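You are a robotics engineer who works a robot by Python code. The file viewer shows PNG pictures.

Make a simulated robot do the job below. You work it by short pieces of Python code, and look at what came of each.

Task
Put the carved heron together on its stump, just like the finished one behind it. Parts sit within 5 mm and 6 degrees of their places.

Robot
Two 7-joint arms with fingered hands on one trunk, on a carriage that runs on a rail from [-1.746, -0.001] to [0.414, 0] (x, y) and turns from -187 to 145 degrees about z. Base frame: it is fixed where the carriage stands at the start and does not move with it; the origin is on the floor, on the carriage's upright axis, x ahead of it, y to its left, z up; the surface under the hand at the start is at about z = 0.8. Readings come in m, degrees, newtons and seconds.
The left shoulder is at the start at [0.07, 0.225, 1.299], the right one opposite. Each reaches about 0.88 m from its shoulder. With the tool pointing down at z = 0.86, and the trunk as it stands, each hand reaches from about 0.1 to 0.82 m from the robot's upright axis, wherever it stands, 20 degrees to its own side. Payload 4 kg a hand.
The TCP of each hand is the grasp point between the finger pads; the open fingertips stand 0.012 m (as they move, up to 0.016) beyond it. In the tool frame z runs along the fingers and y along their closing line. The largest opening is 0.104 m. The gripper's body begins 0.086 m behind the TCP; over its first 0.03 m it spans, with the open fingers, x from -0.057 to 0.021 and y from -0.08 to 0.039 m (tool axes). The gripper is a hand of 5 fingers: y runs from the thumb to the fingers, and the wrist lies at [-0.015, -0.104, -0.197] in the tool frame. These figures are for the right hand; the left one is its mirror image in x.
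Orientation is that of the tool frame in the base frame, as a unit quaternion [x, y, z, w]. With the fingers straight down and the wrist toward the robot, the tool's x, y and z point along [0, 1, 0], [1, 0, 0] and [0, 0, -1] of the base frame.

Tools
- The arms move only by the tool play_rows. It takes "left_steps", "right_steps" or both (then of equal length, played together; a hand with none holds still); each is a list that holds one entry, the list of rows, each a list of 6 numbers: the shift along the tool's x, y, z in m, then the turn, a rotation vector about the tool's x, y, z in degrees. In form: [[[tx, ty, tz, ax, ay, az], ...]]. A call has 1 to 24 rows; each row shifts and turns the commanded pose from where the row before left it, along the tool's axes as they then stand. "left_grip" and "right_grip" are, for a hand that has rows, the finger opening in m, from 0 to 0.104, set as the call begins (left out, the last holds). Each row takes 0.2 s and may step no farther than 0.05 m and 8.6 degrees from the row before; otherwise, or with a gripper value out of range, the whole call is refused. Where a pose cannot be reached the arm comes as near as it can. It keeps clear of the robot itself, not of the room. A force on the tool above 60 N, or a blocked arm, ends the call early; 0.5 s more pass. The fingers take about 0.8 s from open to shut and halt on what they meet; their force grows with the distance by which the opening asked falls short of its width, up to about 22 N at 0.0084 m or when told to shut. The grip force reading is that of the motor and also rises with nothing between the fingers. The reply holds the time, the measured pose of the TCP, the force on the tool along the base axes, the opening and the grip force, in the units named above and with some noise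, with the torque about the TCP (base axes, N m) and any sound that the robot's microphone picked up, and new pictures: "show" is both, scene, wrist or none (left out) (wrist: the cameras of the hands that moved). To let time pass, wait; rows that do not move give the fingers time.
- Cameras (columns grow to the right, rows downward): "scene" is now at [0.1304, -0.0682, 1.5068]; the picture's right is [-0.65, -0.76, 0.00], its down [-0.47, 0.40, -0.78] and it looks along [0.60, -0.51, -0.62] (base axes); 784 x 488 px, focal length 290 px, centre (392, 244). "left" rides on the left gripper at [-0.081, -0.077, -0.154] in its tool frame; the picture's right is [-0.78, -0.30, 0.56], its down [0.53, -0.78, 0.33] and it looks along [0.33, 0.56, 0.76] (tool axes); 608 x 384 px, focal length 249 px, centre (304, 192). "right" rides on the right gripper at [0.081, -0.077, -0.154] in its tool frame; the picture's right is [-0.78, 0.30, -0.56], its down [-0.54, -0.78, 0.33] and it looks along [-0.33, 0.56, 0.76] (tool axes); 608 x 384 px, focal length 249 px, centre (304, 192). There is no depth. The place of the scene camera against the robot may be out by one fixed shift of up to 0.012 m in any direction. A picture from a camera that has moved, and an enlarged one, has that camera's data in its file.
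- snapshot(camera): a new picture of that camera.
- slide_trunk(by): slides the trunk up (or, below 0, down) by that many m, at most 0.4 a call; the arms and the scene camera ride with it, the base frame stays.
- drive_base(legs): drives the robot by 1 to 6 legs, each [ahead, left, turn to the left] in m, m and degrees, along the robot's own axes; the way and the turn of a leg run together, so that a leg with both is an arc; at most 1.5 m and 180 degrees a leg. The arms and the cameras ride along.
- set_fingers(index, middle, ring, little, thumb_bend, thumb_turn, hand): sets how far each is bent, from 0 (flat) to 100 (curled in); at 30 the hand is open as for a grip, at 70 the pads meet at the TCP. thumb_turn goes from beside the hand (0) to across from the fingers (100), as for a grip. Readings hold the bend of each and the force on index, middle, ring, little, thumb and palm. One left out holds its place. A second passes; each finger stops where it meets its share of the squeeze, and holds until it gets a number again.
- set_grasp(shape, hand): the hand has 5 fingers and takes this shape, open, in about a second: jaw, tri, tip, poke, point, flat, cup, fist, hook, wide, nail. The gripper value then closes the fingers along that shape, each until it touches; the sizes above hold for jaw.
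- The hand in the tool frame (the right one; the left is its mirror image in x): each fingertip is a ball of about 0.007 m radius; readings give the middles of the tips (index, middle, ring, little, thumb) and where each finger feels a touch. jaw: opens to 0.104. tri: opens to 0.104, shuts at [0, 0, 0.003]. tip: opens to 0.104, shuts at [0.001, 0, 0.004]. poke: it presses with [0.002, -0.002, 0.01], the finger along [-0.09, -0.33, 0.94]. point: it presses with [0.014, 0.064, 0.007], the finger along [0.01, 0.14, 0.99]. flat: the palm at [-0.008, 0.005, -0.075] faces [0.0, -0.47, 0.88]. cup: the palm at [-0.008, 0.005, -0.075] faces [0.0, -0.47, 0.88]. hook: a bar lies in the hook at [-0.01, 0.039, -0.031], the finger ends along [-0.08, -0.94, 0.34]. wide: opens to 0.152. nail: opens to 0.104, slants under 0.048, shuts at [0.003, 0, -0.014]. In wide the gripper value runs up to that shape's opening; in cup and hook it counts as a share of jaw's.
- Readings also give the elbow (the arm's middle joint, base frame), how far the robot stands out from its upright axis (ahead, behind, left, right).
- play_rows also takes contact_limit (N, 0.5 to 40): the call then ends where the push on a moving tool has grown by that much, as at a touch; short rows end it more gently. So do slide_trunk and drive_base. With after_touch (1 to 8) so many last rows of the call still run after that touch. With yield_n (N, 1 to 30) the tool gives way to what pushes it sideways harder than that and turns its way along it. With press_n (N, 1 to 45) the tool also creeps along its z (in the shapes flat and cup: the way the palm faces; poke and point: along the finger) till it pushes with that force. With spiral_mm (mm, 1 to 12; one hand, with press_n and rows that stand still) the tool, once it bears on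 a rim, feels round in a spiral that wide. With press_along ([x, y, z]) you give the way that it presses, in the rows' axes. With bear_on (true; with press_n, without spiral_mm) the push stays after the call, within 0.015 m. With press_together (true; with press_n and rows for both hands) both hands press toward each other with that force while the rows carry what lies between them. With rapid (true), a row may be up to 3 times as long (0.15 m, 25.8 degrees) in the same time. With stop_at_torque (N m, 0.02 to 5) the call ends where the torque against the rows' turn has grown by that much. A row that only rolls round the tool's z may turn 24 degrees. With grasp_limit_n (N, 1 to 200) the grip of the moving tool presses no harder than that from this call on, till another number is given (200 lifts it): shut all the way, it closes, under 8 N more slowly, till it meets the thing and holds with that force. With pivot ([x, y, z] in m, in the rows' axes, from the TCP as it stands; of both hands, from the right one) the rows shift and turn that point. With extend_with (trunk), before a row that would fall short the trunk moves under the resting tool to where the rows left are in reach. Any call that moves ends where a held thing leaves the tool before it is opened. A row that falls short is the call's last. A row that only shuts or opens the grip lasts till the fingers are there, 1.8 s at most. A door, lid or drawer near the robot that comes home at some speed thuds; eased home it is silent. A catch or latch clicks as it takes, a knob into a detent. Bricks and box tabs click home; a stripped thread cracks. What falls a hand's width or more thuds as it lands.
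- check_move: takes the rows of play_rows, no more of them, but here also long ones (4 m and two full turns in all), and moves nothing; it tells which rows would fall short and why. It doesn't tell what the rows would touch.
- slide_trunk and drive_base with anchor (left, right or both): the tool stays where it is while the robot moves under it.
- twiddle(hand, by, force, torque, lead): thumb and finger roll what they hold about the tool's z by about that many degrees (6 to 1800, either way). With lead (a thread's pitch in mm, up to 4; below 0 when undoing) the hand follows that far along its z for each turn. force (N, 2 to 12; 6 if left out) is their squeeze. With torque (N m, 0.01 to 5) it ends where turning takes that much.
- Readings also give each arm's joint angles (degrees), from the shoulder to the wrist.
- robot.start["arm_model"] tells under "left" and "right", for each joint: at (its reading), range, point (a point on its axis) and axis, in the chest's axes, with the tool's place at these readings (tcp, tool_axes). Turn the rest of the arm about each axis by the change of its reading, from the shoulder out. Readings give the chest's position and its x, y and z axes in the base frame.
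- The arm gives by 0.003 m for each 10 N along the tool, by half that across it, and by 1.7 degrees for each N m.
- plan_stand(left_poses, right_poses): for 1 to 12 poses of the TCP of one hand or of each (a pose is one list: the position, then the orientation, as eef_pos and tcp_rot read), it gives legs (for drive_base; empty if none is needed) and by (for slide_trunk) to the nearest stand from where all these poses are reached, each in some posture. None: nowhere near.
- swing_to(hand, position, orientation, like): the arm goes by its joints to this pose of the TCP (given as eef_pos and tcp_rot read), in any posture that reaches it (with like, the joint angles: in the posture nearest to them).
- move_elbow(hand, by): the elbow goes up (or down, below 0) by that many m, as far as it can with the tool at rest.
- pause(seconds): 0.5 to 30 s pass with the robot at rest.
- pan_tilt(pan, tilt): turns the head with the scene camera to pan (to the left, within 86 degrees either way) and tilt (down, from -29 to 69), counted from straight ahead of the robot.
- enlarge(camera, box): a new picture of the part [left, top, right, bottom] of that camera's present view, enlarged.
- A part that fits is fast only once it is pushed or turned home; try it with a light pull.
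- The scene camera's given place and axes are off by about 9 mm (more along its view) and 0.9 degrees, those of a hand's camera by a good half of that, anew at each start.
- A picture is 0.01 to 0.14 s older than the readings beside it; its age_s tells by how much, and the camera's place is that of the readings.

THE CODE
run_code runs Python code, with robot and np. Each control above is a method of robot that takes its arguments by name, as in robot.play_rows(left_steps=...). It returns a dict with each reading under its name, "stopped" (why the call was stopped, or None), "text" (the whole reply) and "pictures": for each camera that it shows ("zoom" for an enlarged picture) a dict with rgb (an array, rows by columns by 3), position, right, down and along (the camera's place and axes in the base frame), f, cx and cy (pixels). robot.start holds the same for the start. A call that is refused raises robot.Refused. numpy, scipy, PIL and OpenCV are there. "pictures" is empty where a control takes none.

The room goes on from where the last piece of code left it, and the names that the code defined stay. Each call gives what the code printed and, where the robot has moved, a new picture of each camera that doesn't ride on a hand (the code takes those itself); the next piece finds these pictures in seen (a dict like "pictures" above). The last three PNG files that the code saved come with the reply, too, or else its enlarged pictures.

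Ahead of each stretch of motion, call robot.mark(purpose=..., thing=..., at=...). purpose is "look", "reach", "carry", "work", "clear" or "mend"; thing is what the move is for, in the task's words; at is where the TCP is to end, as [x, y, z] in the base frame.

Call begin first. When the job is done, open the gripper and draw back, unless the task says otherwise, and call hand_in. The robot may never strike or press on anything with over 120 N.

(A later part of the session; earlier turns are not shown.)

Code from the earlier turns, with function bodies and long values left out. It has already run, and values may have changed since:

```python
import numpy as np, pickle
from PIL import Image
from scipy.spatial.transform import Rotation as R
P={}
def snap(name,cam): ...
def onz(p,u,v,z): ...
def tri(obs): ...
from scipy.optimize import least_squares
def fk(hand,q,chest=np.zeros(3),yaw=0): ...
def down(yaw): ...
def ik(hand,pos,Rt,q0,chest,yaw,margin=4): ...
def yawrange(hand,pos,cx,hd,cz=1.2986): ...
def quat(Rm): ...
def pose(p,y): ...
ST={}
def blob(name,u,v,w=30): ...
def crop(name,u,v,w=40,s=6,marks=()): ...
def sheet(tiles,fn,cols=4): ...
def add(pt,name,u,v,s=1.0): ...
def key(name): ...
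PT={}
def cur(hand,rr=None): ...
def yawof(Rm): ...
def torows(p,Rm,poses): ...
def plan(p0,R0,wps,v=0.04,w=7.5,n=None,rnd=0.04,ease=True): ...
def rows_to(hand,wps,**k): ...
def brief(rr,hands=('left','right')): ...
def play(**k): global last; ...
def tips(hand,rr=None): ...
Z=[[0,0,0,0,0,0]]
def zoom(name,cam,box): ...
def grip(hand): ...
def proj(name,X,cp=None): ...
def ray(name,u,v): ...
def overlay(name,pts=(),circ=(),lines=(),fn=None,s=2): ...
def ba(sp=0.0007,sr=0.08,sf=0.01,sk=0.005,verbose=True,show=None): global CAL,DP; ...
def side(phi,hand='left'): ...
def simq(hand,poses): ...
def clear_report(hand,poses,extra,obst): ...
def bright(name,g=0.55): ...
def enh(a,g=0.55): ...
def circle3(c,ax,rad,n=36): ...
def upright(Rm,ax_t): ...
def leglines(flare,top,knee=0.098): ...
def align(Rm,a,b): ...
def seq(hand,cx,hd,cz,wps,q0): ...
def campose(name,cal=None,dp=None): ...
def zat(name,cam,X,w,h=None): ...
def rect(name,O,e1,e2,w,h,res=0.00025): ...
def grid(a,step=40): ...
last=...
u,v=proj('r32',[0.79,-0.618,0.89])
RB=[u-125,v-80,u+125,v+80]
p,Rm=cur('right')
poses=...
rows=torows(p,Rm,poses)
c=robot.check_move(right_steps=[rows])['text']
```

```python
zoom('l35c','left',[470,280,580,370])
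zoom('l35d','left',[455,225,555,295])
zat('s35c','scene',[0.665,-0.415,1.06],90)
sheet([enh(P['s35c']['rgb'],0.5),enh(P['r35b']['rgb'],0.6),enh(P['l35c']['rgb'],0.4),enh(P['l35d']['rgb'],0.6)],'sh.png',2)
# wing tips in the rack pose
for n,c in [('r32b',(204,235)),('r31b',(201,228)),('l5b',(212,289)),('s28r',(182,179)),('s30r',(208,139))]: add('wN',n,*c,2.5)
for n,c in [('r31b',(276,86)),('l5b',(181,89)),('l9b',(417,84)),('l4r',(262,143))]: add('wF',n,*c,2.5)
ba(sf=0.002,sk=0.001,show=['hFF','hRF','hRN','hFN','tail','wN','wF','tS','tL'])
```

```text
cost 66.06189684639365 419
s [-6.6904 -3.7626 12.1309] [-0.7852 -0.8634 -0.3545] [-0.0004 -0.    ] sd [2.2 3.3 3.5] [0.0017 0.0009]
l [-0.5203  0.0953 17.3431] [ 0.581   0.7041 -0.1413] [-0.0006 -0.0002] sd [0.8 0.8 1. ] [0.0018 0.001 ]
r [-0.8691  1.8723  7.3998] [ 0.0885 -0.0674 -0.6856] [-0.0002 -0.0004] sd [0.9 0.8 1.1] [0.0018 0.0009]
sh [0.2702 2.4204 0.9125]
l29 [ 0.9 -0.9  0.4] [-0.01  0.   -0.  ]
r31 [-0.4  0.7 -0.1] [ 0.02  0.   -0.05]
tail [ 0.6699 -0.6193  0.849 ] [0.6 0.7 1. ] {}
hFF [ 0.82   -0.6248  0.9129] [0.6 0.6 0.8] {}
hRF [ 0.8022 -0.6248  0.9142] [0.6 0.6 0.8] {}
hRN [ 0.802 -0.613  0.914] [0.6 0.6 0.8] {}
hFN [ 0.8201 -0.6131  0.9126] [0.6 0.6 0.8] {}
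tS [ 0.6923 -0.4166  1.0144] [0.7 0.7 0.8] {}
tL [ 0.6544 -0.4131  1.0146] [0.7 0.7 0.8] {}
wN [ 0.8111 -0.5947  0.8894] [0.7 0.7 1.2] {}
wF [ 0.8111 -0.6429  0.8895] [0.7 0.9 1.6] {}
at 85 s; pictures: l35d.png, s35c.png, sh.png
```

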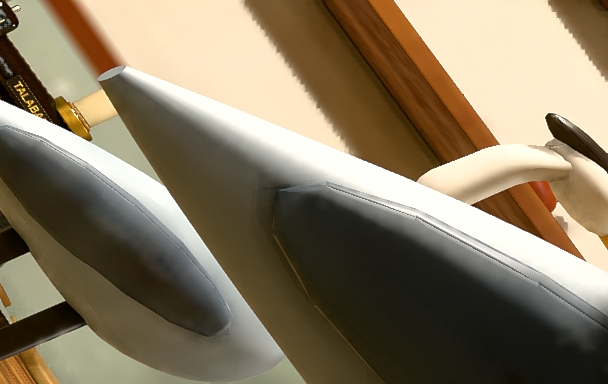

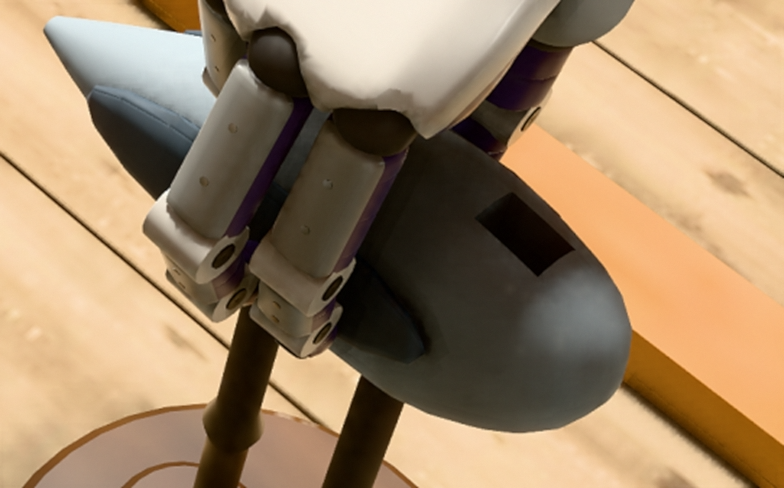

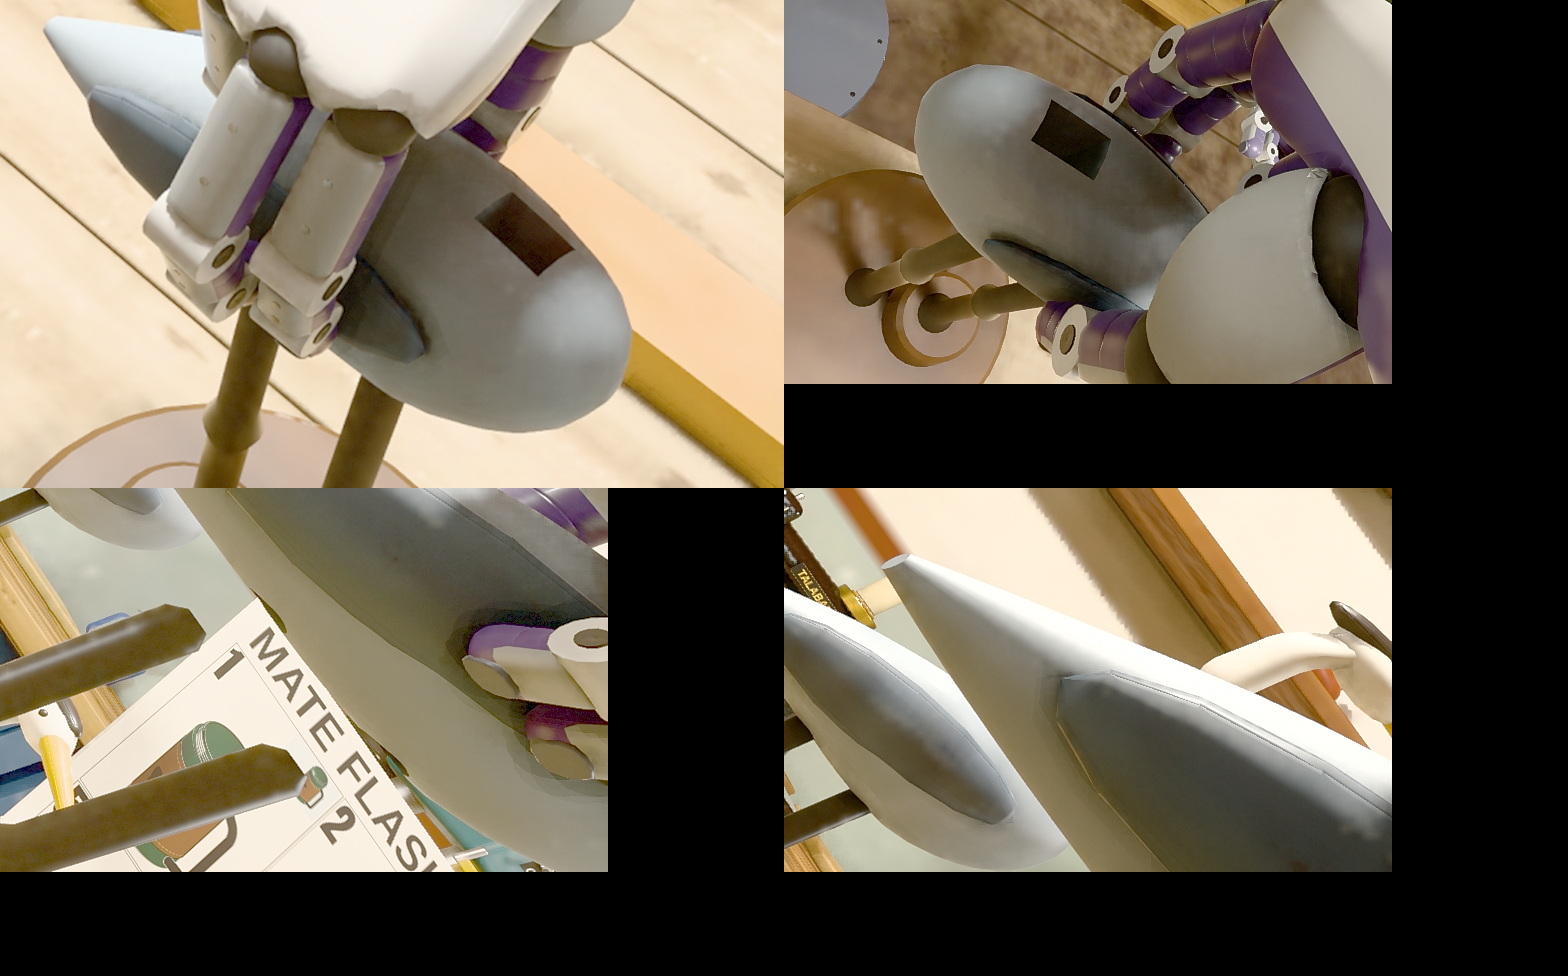

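```python
BM={k:PT[k].copy() for k in['hFF','hRF','hRN','hFN','tail','wN','wF']}
yc=(BM['hFF'][1]+BM['hFN'][1]+BM['hRF'][1]+BM['hRN'][1]+BM['wN'][1]+BM['wF'][1])/6
BM['HL']=np.array([0.7902,yc,0.8455]);BM['HS']=np.array([0.7522,yc-0.0001,0.8435])
BO=(BM['HL']+BM['HS'])/2
for k in BM: BM[k]=BM[k]-BO
def fitpose(M,obs,R0,t0):
    def f(x):
        Rr=R.from_rotvec(x[3:]).as_matrix()@R0
        return np.concatenate([(proj(n,Rr@M[k]+t0+x[:3])-[u,v])/s for k,n,u,v,s in obs])
    s=least_squares(f,np.zeros(6),x_scale=0.001,loss='soft_l1',f_scale=2)
    res=s.fun.reshape(-1,2);print({o[0]+'/'+o[1]:np.round(r*o[4],1).tolist() for o,r in zip(obs,res)})
    print('sd',np.sqrt(np.diag(np.linalg.inv(s.jac.T@s.jac)))*[1000,1000,1000,57,57,57])
    return R.from_rotvec(s.x[3:]).as_matrix()@R0,t0+s.x[:3]
obs=[('hRF','s35c',475,217,2),('hRN','s35c',512,191,2),('hFN','s35c',575,248,2),('hFF','s35c',539,276,2),('tail','s35c',50,24,3),('wF','s35c',424,352,4),
('hFF','r35b',267,99,3),('hRF','r35b',327,138,3),('hRN','r35b',311,180,3),('hFN','r35b',247,140,3),('wN','r35b',199,241,4),('tail','l35d',112,73,2)]
Rz=lambda a:R.from_euler('z',a,degrees=True).as_matrix()
RBd,tB=fitpose(BM,obs,Rz(175),np.array([0.673,-0.415,1.03]))
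print(R.from_matrix(RBd).as_euler('ZYX',degrees=True),tB)
for k in('HL','HS'): print(k,RBd@BM[k]+tB,proj('l35c',RBd@BM[k]+tB))
print(PT['tL'],PT['tS'],proj('l35c',PT['tL']),proj('l35c',PT['tS']))
L=[circle3(RBd@BM[k]+tB,RBd[:,2],0.0062) for k in('HL','HS')]+[circle3(PT[k],[0,0,1],0.0035) for k in('tL','tS')]
Image.fromarray(enh(overlay('l35c',lines=L,s=2),0.45)).save('o1.png')
```

```text
{'hRF/s35c': [0.8, -0.7], 'hRN/s35c': [0.1, -1.5], 'hFN/s35c': [0.8, 0.3], 'hFF/s35c': [0.5, -1.0], 'tail/s35c': [-3.8, 1.2], 'wF/s35c': [1.2, 0.5], 'hFF/r35b': [-1.8, -1.8], 'hRF/r35b': [-2.4, -2.8], 'hRN/r35b': [-2.2, -4.3], 'hFN/r35b': [-1.4, -3.0], 'wN/r35b': [3.3, -2.2], 'tail/l35d': [-3.6, -2.5]}
sd [0.3366 1.2052 0.3192 1.2658 0.2352 0.5825]
[175.7473  -1.4026  -2.6312] [ 0.6747 -0.4115  1.0309]
HL [ 0.6558 -0.4102  1.0323] [372.9228 254.9077]
HS [ 0.6937 -0.4128  1.0294] [257.9836 114.9331]
[ 0.6544 -0.4131  1.0146] [ 0.6923 -0.4166  1.0144] [293.5544 276.9512] [193.945  134.7005]
at 85 s; pictures: o1.png
```

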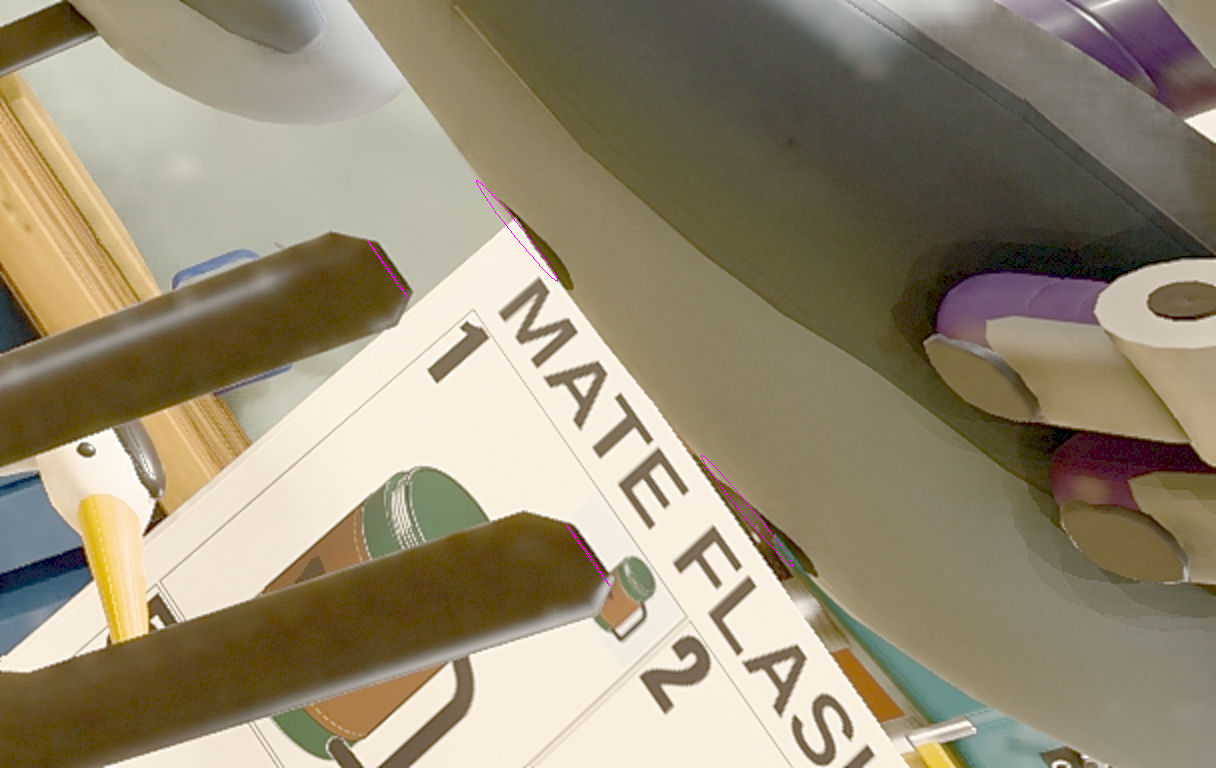

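```python
p,Rm=cur('right');tB2=tB+[0,-0.0005,0]
RBt=Rm.T@RBd;tBt=Rm.T@(tB2-p);print(tBt,R.from_matrix(RBt).as_euler('ZYX',degrees=True))
mid=(PT['tL']+PT['tS'])/2;dl=PT['tL']-PT['tS'];yawB=np.degrees(np.arctan2(dl[1],dl[0]));print(mid,yawB)
def tool_for_body(tb,Rb_): 
    Rt=Rb_@RBt.T;return tb-Rt@tBt,Rt
t,Rt=tool_for_body(mid+[0,0,0.005],Rz(yawB))
play(right=rows_to('right',[(t,Rt)],n=4));brief(last,['right']);ST['36']=last
p,Rm=cur('right');print('body',p+Rm@tBt,R.from_matrix(Rm@RBt).as_euler('ZYX',degrees=True))
zoom('r36b','right',RB);zoom('l36c','left',[470,280,580,370]);zoom('l36d','left',[455,225,555,295])
u,v=proj('s35',[0.665,-0.415,1.06]);SB=[u-45,v-28,u+45,v+28];zoom('s36c','scene',SB)
def rim(c,Rr,rad=0.0062,rho=0.017):
    th=np.linspace(0,2*np.pi,37);q=np.stack([rad*np.cos(th),rad*np.sin(th),(rad*np.sin(th))**2/(2*rho)],1);return c+q@Rr.T
def showbody(names,Rr,tt,fn='sh.png'):
    L=[rim(Rr@BM[k]+tt,Rr) for k in('HL','HS')]+[circle3(PT[k],[0,0,1],0.0035) for k in('tL','tS')]
    pts=[Rr@BM[k]+tt for k in['hFF','hRF','hRN','hFN','tail','wN','wF']]
    sheet([enh(overlay(n,pts=pts,lines=L,s=1),0.45) for n in names],fn,2)
showbody(['s36c','r36b','l36c','l36d'],Rm@RBt,p+Rm@tBt)
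```

```text
[-0.0052  0.002   0.0345] [ -0.794    1.5206 177.2577]
[ 0.6733 -0.4148  1.0145] 174.8072346395206
t 86.5 stopped None
right [ 0.6677 -0.4152  1.0543] yaw 84.1 z-axis [ 0.0256 -0.0474 -0.9985] F [-0.4, -0.6, -1.9] T [0.0, 0.01, -0.01] gap 0.0414 15.5 
   ff [7.4, 7.6, 0.0, 0.0, 14.9, 0.1] q [50.6, 34.5, -52.0, 93.3, 92.5, -95.1, -78.0] elbow [0.3513, -0.5003, 1.1942]
body [ 0.674  -0.4154  1.0199] [174.9131   0.1823  -0.1674]
at 87 s; pictures: scene, l36d.png, s36c.png, sh.png
```

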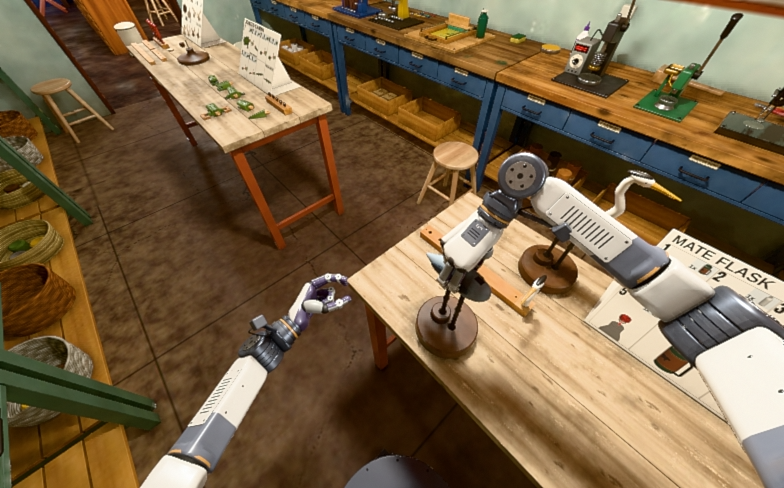

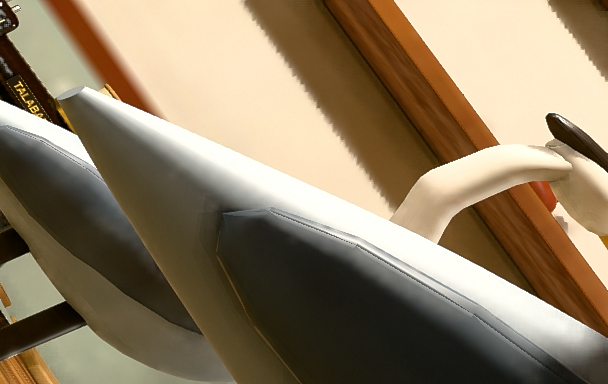

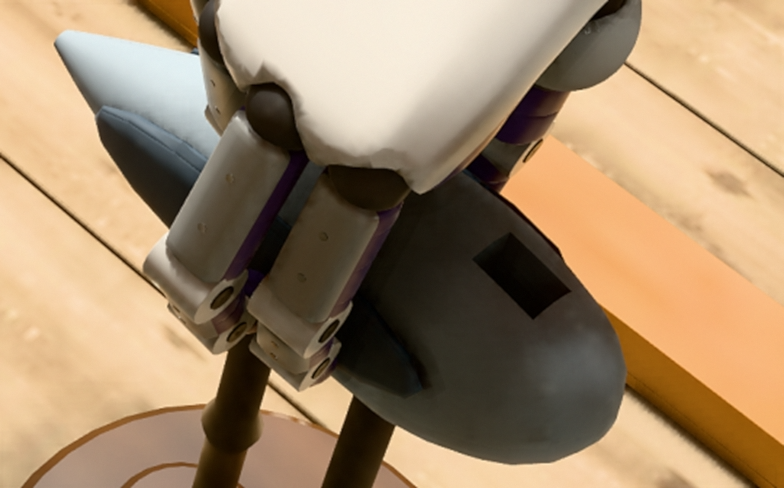

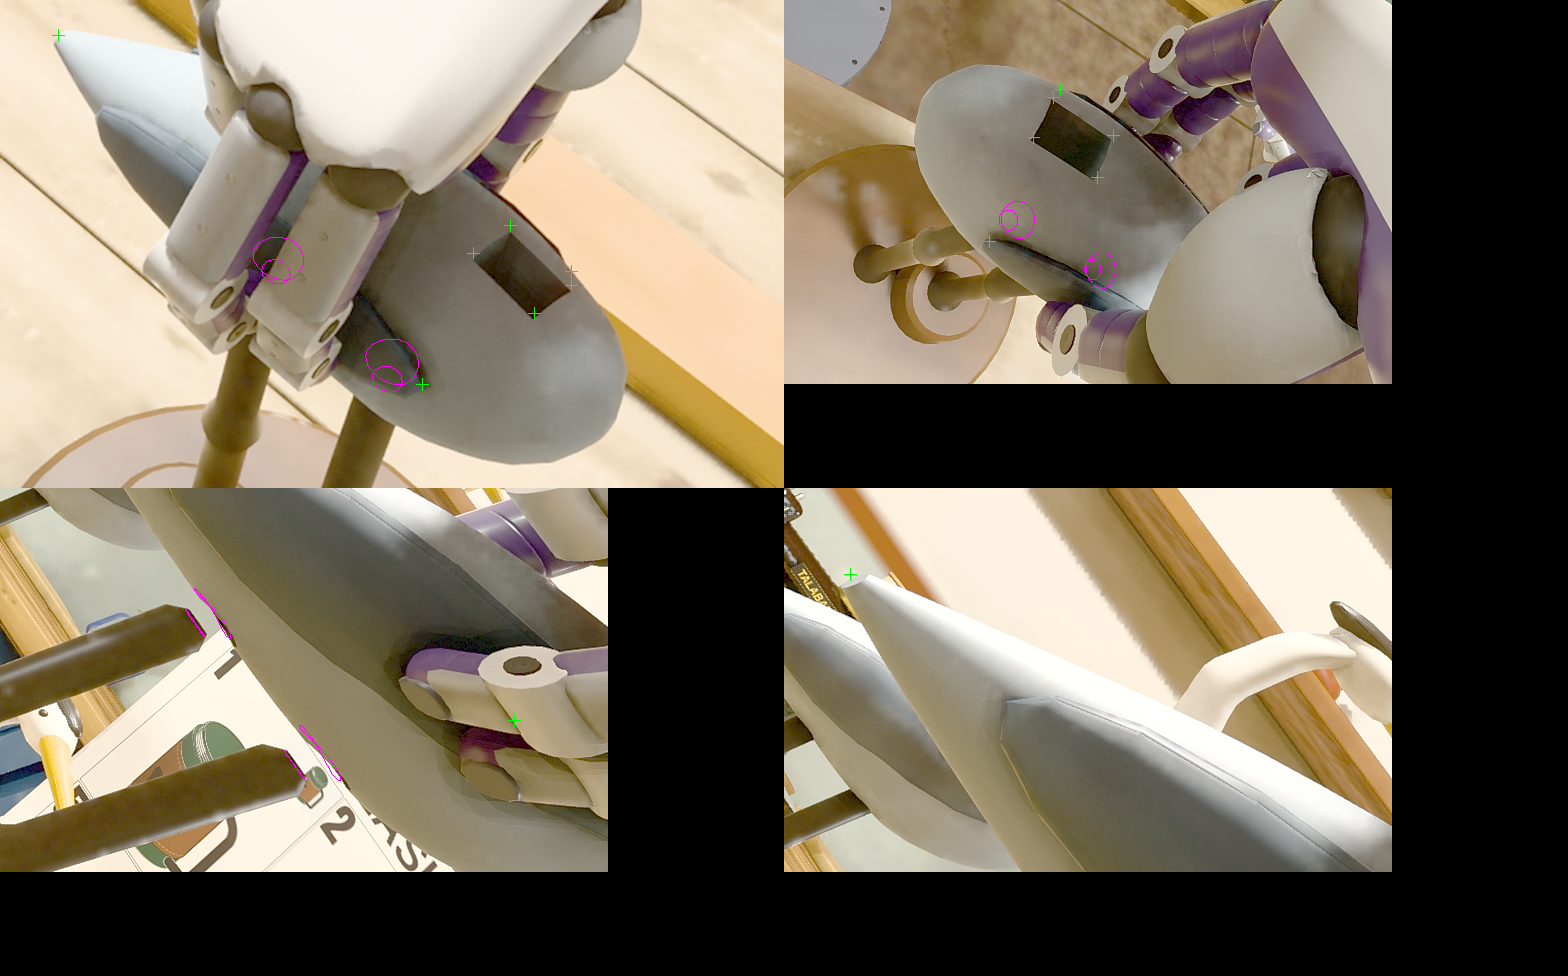

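```python
p,Rm=cur('right')
poses=[(p+[0,0,-0.003*i],Rm) for i in range(1,13)]
play(right=torows(p,Rm,poses),contact_limit=4);brief(last,['right']);grip('right');ST['37']=last
p,Rm=cur('right');print('body',p+Rm@tBt,R.from_matrix(Rm@RBt).as_euler('ZYX',degrees=True))
zoom('r37b','right',RB);zoom('l37c','left',[440,270,570,380]);zoom('l37d','left',[435,235,535,305]);zoom('s37c','scene',SB)
showbody(['s37c','r37b','l37c','l37d'],Rm@RBt,p+Rm@tBt)
```

```text
t 89.2 stopped stopped in row 11 (right hand): the force on the tool changed by as much as was asked; the commanded pose now lies on the row's line, as far along as the tool got
right [ 0.6676 -0.4162  1.0287] yaw 84.1 z-axis [ 0.0256 -0.0474 -0.9985] F [-0.4, 0.5, 0.3] T [-0.02, 0.01, -0.02] gap 0.0414 15.7 
   ff [7.7, 7.5, 0.0, 0.1, 14.9, 0.1] q [49.2, 34.6, -53.7, 91.6, 91.4, -92.7, -80.4] elbow [0.3489, -0.4989, 1.1914]
 tips [[0.0092, 0.0291, 0.0043], [-0.0089, 0.029, 0.0042], [-0.0249, -0.0039, -0.0644], [-0.0375, -0.0049, -0.0707], [0.0004, -0.0298, 0.0025]] 
 touch [[0.009, 0.0235, 0.0021], [-0.009, 0.0244, 0.0033], None, None, [-0.0002, -0.0254, 0.0046]] 
 bend [54.0, 53.0, 100.0, 100.0, 55.0, 100.0]
body [ 0.6739 -0.4164  0.9943] [174.9131   0.1823  -0.1674]
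at 89 s; pictures: scene, l37d.png, s37c.png, sh.png
```

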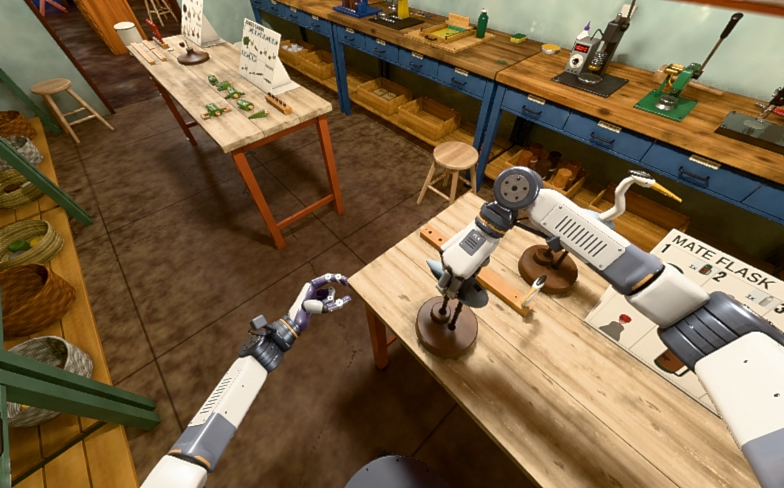

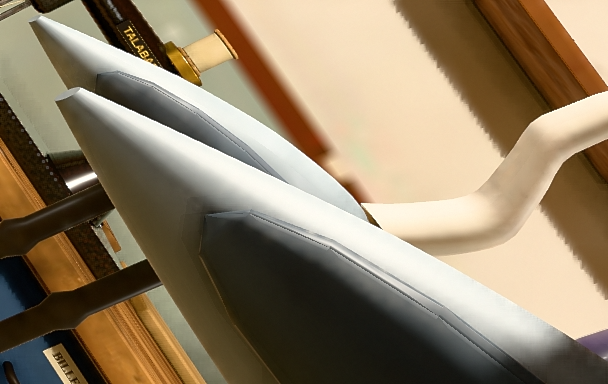

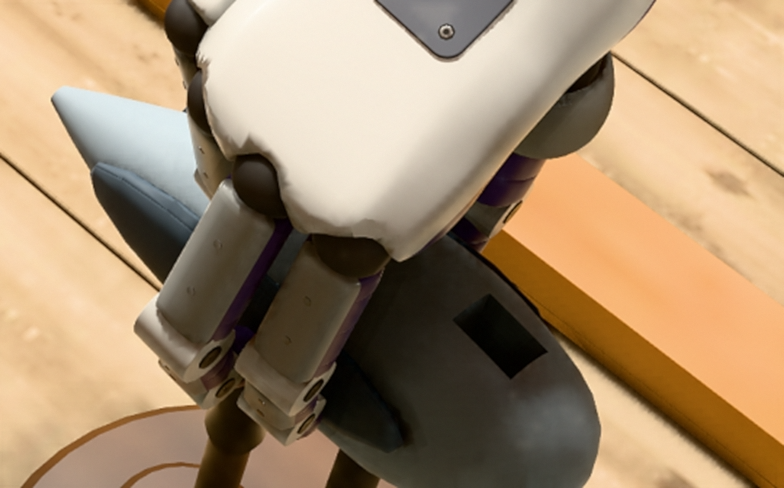

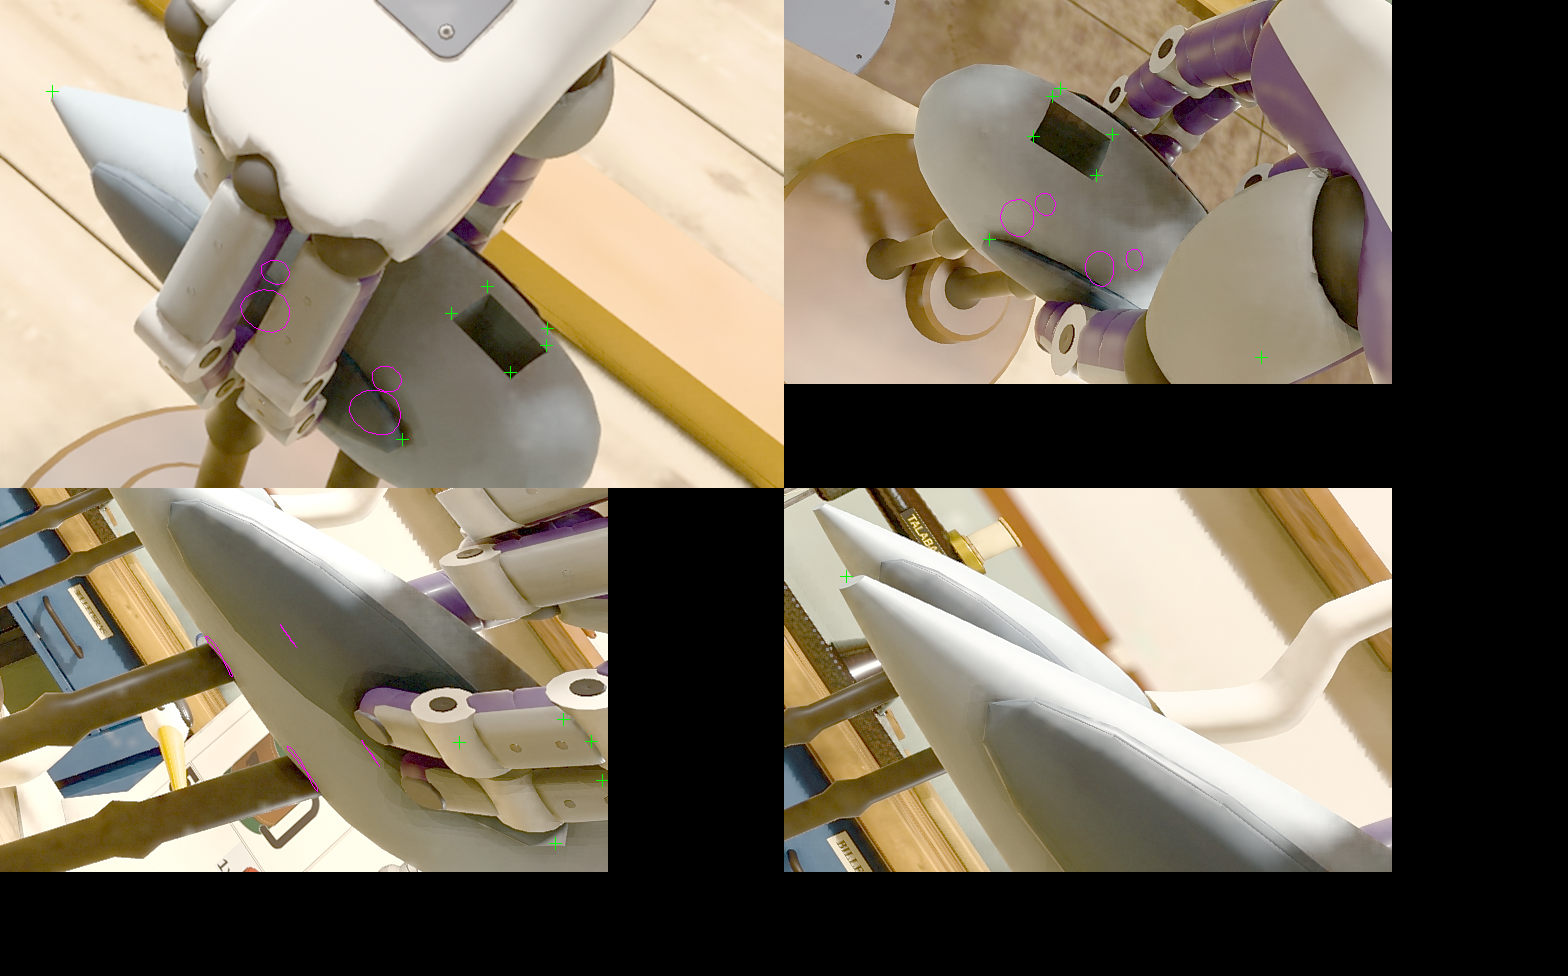

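```python
A=rect('r4n',[0.5649,-0.52,0.98],[0,-1,0],[0,0,-1],0.14,0.18)
B=rect('l29f',[0.4665-0.0117,-0.7779,0.98+0.236],[1,0,0],[0,0,-1],0.14,0.18)
C=rect('s0b',[0.5649,-0.52,0.98],[0,-1,0],[0,0,-1],0.14,0.18)
sheet([grid(A),grid(B),grid(C)],'sh.png',3)
D=rect('l4n',[0.6049,-0.66,0.9493],[-1,0,0],[0,1,0],0.08,0.14)
E=rect('l11',[0.6049,-0.612,0.98],[-1,0,0],[0,0,-1],0.08,0.16)
F=rect('s30n',[0.6049,-0.66,0.9493],[-1,0,0],[0,1,0],0.08,0.14)
sheet([grid(E),grid(D),grid(F)],'o1.png',3)
```

```text
at 89 s; pictures: sh.png, o1.png
```

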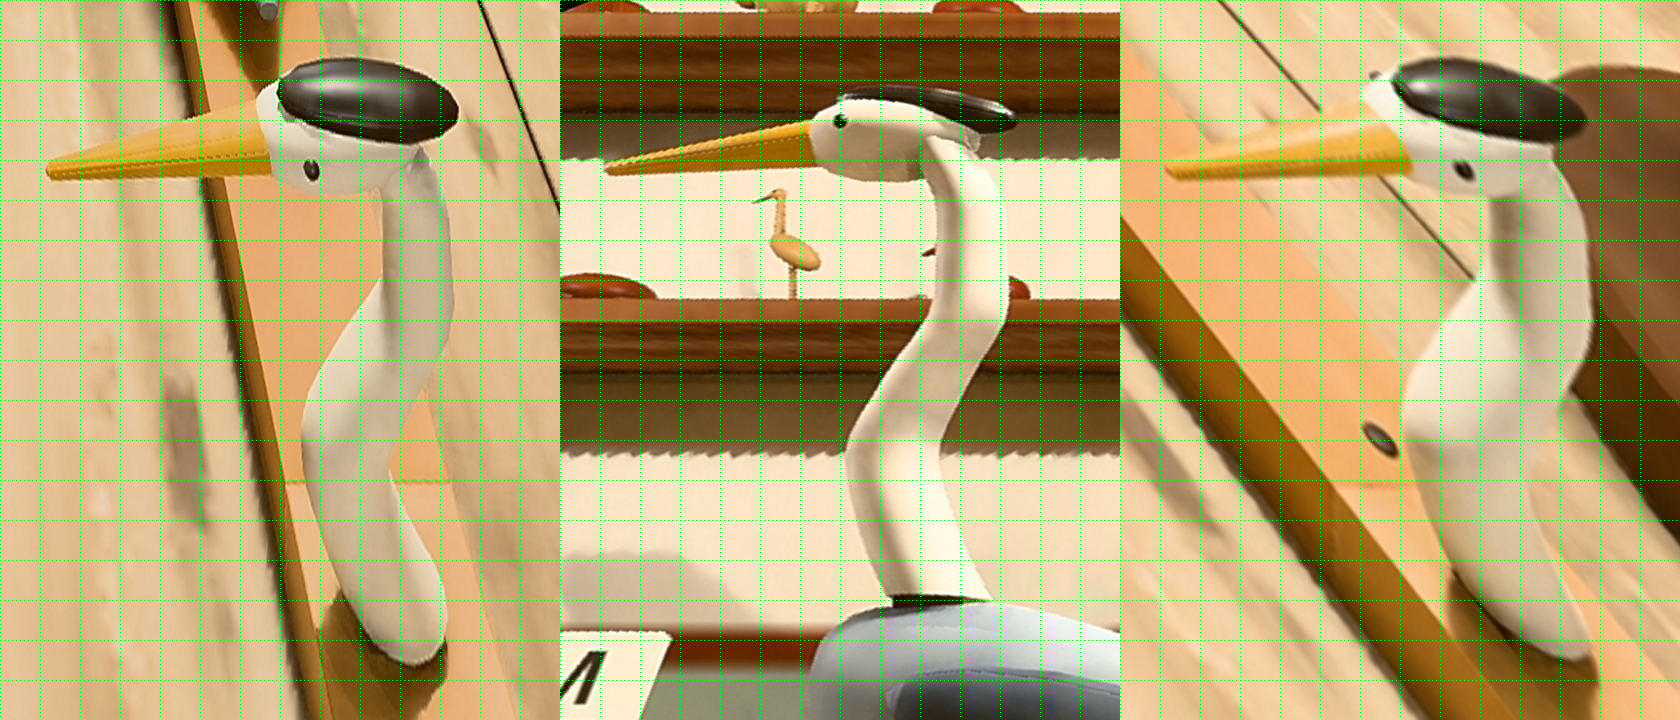

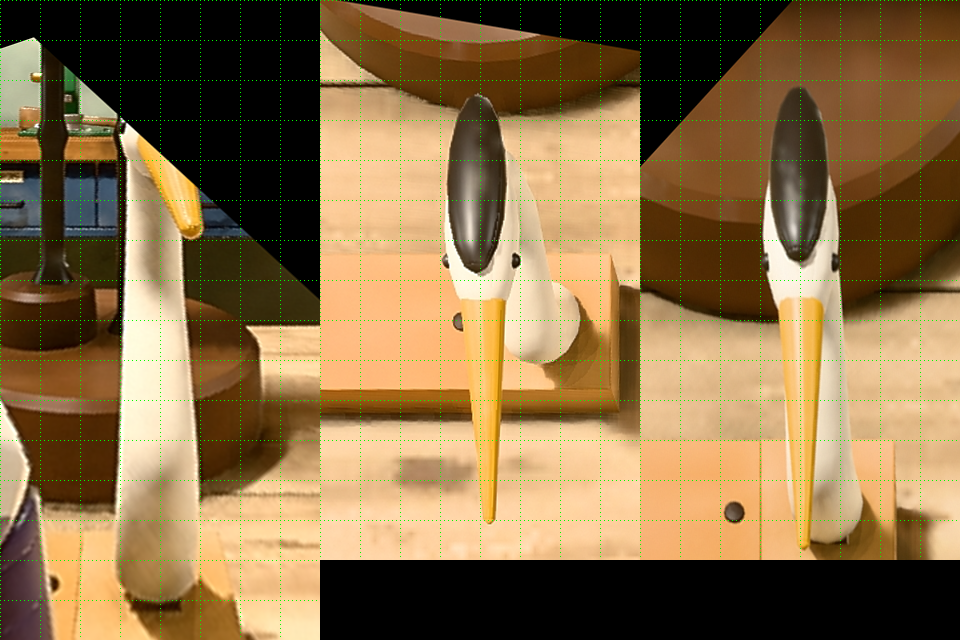

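```python
p,Rm=cur('right');GN=np.array([0.5649,-0.6045,0.9487]);Rn0=down(0)
up=p+[0,-0.001,0.03]
p1=[(p,Rm)]*3+[(p+(up-p)*k,Rm) for k in(0.3,1.0)]
p2=plan(up,Rm,[((0.667,-0.42,1.12),down(82)),((0.60,-0.55,1.11),down(28)),((0.565,-0.6045,1.035),down(2)),(GN+[0,0,0.045],Rn0)],v=0.04,w=8,n=18)
rows=torows(p,Rm,p1+p2);print(len(rows),np.abs(np.array(rows)).max(0))
c=robot.check_move(right_steps=[rows+[[0,0,0.045,0,0,0]]])['text'];print(c[:400])
print(np.array([np.r_[pp,yawof(Rr)] for pp,Rr in p2]))
```

```text
23 [0.0108 0.0168 0.0231 1.1125 0.7997 6.2058]
every row is in reach
right fingertips at the last pose, as now bent (base frame): [[0.592, -0.594, 0.946], [0.593, -0.612, 0.946], [0.56, -0.628, 1.015], [0.559, -0.64, 1.021], [0.534, -0.603, 0.947]]
[[ 0.6675 -0.4177  1.0695 83.7424]
 [ 0.6672 -0.4188  1.0927 82.946 ]
 [ 0.6647 -0.4244  1.1138 81.2413]
 [ 0.6584 -0.4368  1.1187 75.0355]
 [ 0.6507 -0.4517  1.1176 68.8297]
 [ 0.643  -0.4666  1.1164 62.624 ]
 [ 0.6353 -0.4816  1.1153 56.4182]
 [ 0.6276 -0.4965  1.1141 50.2124]
 [ 0.6199 -0.5115  1.113  44.0067]
 [ 0.6122 -0.5264  1.1118 37.8009]
 [ 0.6044 -0.5412  1.109  31.5951]
 [ 0.5964 -0.5552  1.1    25.3894]
 [ 0.5881 -0.5685  1.0846 19.1836]
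 [ 0.5798 -0.5815  1.0667 12.9778]
 [ 0.5714 -0.5945  1.0488  6.7721]
 [ 0.5656 -0.6036  1.0269  1.6529]
 [ 0.5649 -0.6045  1.0046  0.5259]
 [ 0.5649 -0.6045  0.9937  0.    ]]
at 89 s; pictures: scene
```

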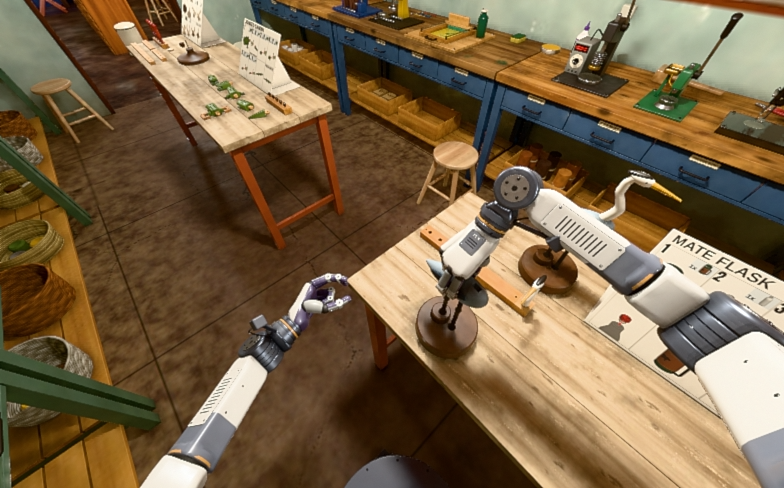

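```python
robot.mark(purpose='reach',thing='neck and head of the heron',at=GN.round(3).tolist())
play(right=rows,right_grip=0.075);brief(last,['right']);grip('right');ST['38']=last
snap('r38','right');zat('r38n','right',[0.565,-0.59,0.91],190,130)
zat('s38c','scene',[0.675,-0.415,1.03],100)
zat('l38c','left',[0.685,-0.415,1.0],190,150)
T=tips('right')
a=overlay('r38n',pts=[PT[k] for k in['beak','eyeE','eyeW','crest','dotn']],circ=[(T[i],0.007) for i in(0,1,4)],s=1)
sheet([P['s38c']['rgb'],a,enh(P['l38c']['rgb'],0.7),P['r38']['rgb']],'sh.png',2)
```

```text
t 95.2 stopped None
right [ 0.5632 -0.6019  0.9953] yaw 0.2 z-axis [-0.0042  0.0014 -1.    ] F [0.7, -0.5, 0.7] T [0.01, -0.04, -0.02] gap 0.0751 0.1 
   ff [0.1, 0.0, 0.0, 0.1, 0.1, 0.0] q [26.5, 63.0, -37.7, 97.0, 80.4, -51.1, -26.2] elbow [0.1665, -0.487, 1.2274]
 tips [[0.0093, 0.0432, 0.0037], [-0.0089, 0.0444, 0.004], [-0.0253, -0.0079, -0.0545], [-0.0359, -0.0084, -0.061], [0.0, -0.0447, 0.0027]] 
 touch None 
 bend [41.0, 41.0, 95.0, 96.0, 41.0, 99.0]
at 95 s; pictures: scene, l38.png, l38c.png, sh.png
```

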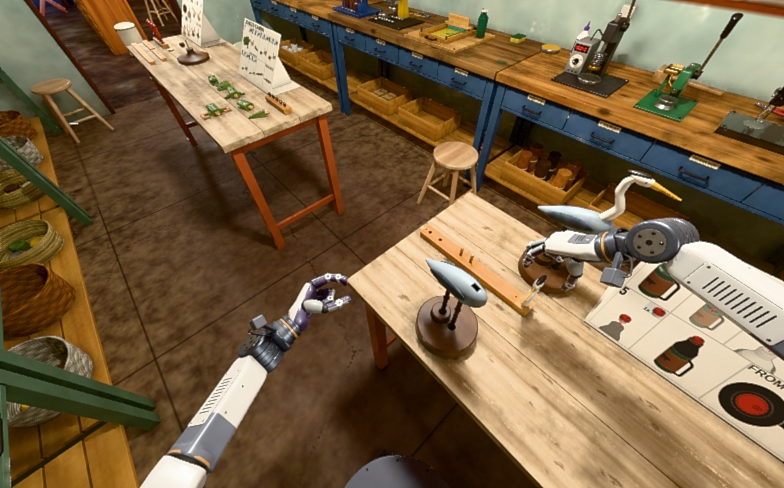

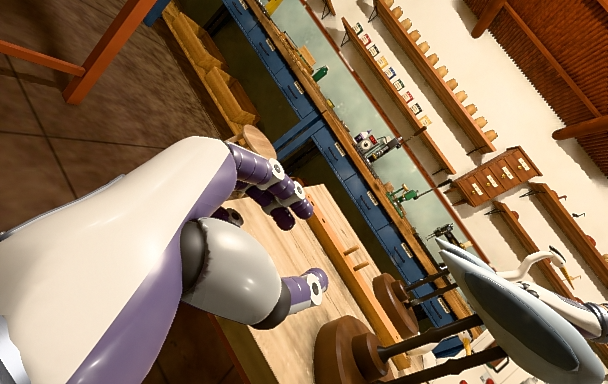

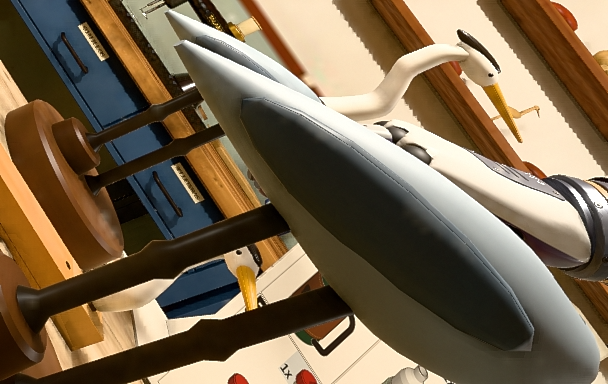

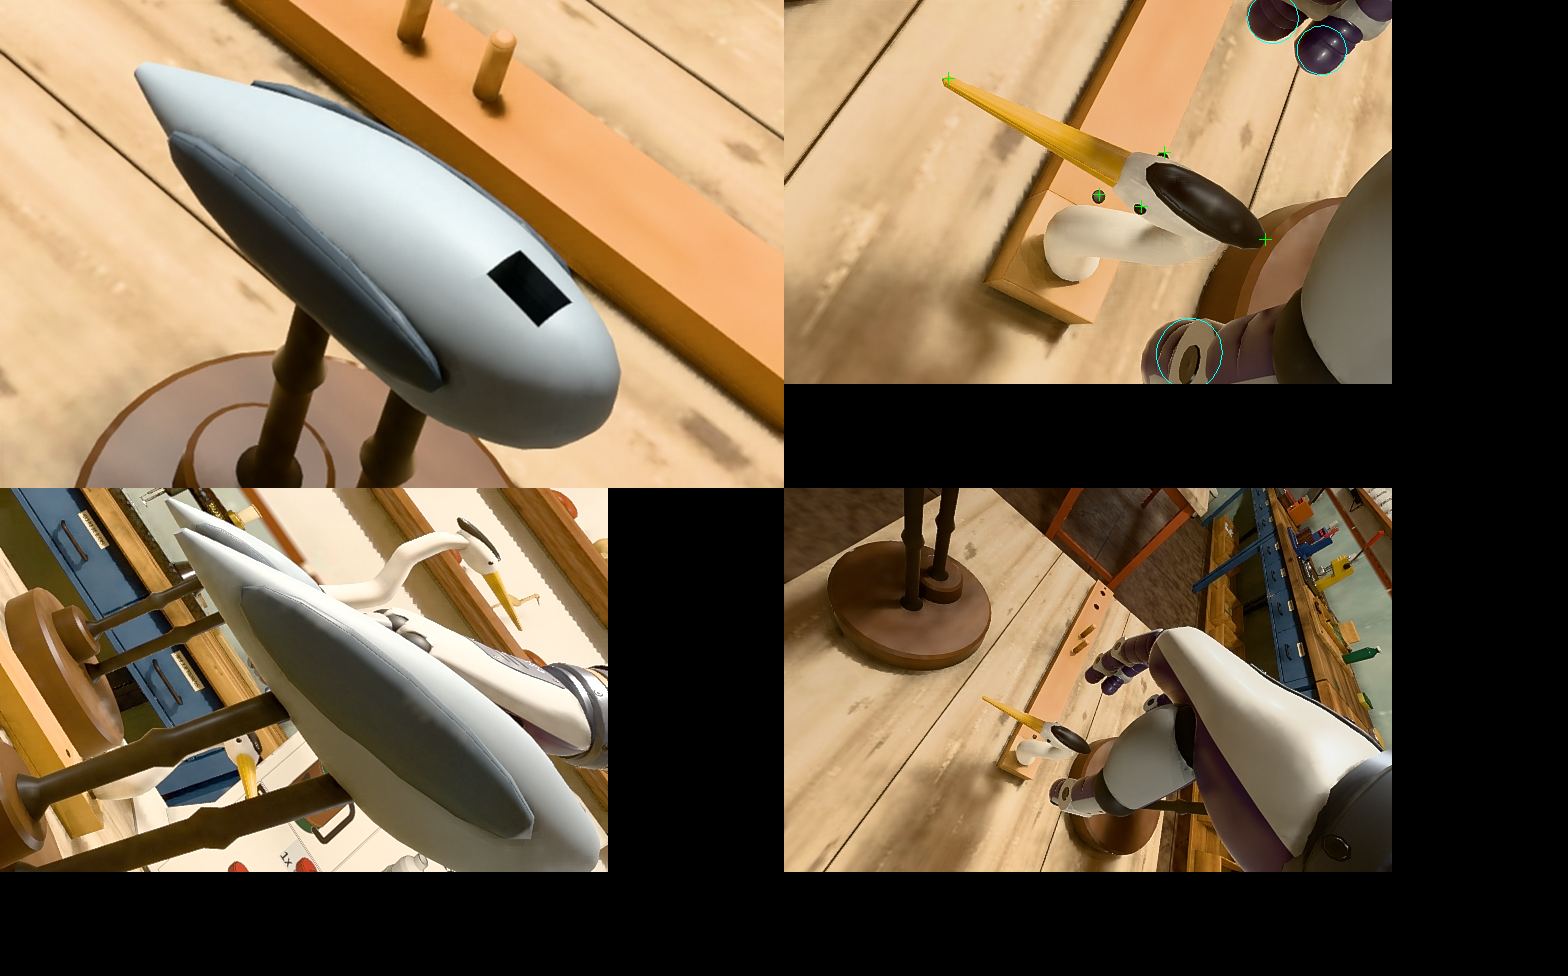

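```python
add('beak','r38n',163.5,81.5,1.5);add('eyeW','r38n',355.5,209,1);add('eyeE','r38n',380,155,2);add('dotn','r38n',314.5,197,0.8);add('crest','r38n',479,243,3);add('rackB','r38n',208,279,2)
ba(sf=0.002,sk=0.001,show=['beak','eyeE','eyeW','crest','dotn'])
zoom('l38d','left',[435,235,535,305]);zoom('l38e','left',[508,320,608,384])
obs=[('hRF','s38c',486.5,275,1.5),('hRN','s38c',521,250.5,1.5),('hFN','s38c',572,301,1.5),('hFF','s38c',538,327,1.5),('tail','s38c',141,69,3),('wF','s38c',441,386,4),('tail','l38c',180,43,1.5),('wF','l38c',531,349,2)]
RB1,tB1=fitpose(BM,obs,Rz(175),np.array([0.673,-0.415,0.994]))
print(R.from_matrix(RB1).as_euler('ZYX',degrees=True),tB1,'want',mid,yawB,'tail',RB1@BM['tail']+tB1)
showbody(['s38c','l38c','l38d','l38e'],RB1,tB1)
```

```text
cost 75.73400843820147 431
s [-6.7406 -4.0972 12.2721] [-0.8083 -0.8497 -0.3527] [-0.0006 -0.    ] sd [2.2 3.3 3.5] [0.0017 0.0009]
l [-0.5241 -0.1061 17.3615] [ 0.5689  0.7183 -0.1381] [-0.0006 -0.0002] sd [0.8 0.8 1. ] [0.0018 0.001 ]
r [-0.7223  1.6892  7.534 ] [ 0.0752 -0.0612 -0.6977] [-0.0004 -0.0004] sd [0.8 0.7 1. ] [0.0018 0.0009]
sh [0.2564 2.4239 1.051 ]
l29 [ 0.8 -0.9  0.4] [-0.01  0.   -0.  ]
r30 [-0.4 -0.4 -0.3] [-0.02  0.08  0.02]
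r31 [-0.4  0.8 -0.1] [ 0.03  0.   -0.05]
beak [ 0.5645 -0.5324  0.9381] [0.5 0.5 1. ] {}
dotn [ 0.5927 -0.6189  0.8288] [0.5 0.6 1. ] {}
rackB [ 0.5455 -0.5979  0.8269] [0.6 0.8 1.4] {'s2n': 5.7, 'r38n': 11.4}
eyeE [ 0.5736 -0.5948  0.9495] [0.6 0.6 0.9] {}
eyeW [ 0.556  -0.5947  0.9495] [0.5 0.5 1. ] {}
crest [ 0.5646 -0.6347  0.9531] [1.2 1.1 2.4] {}
{'hRF/s38c': [0.2, -1.6], 'hRN/s38c': [-1.1, -1.4], 'hFN/s38c': [0.0, 1.9], 'hFF/s38c': [0.6, 0.0], 'tail/s38c': [0.0, -1.0], 'wF/s38c': [1.3, -0.4], 'tail/l38c': [-0.3, -0.1], 'wF/l38c': [-0.5, 5.4]}
sd [0.5005 1.1556 0.5164 1.4192 0.3646 0.6148]
[173.6474   0.0018   0.978 ] [ 0.6738 -0.4156  0.9948] want [ 0.6733 -0.4148  1.0145] 174.8072346395206 tail [ 0.7746 -0.4263  0.9992]
at 95 s; pictures: l38d.png, l38e.png, sh.png
```

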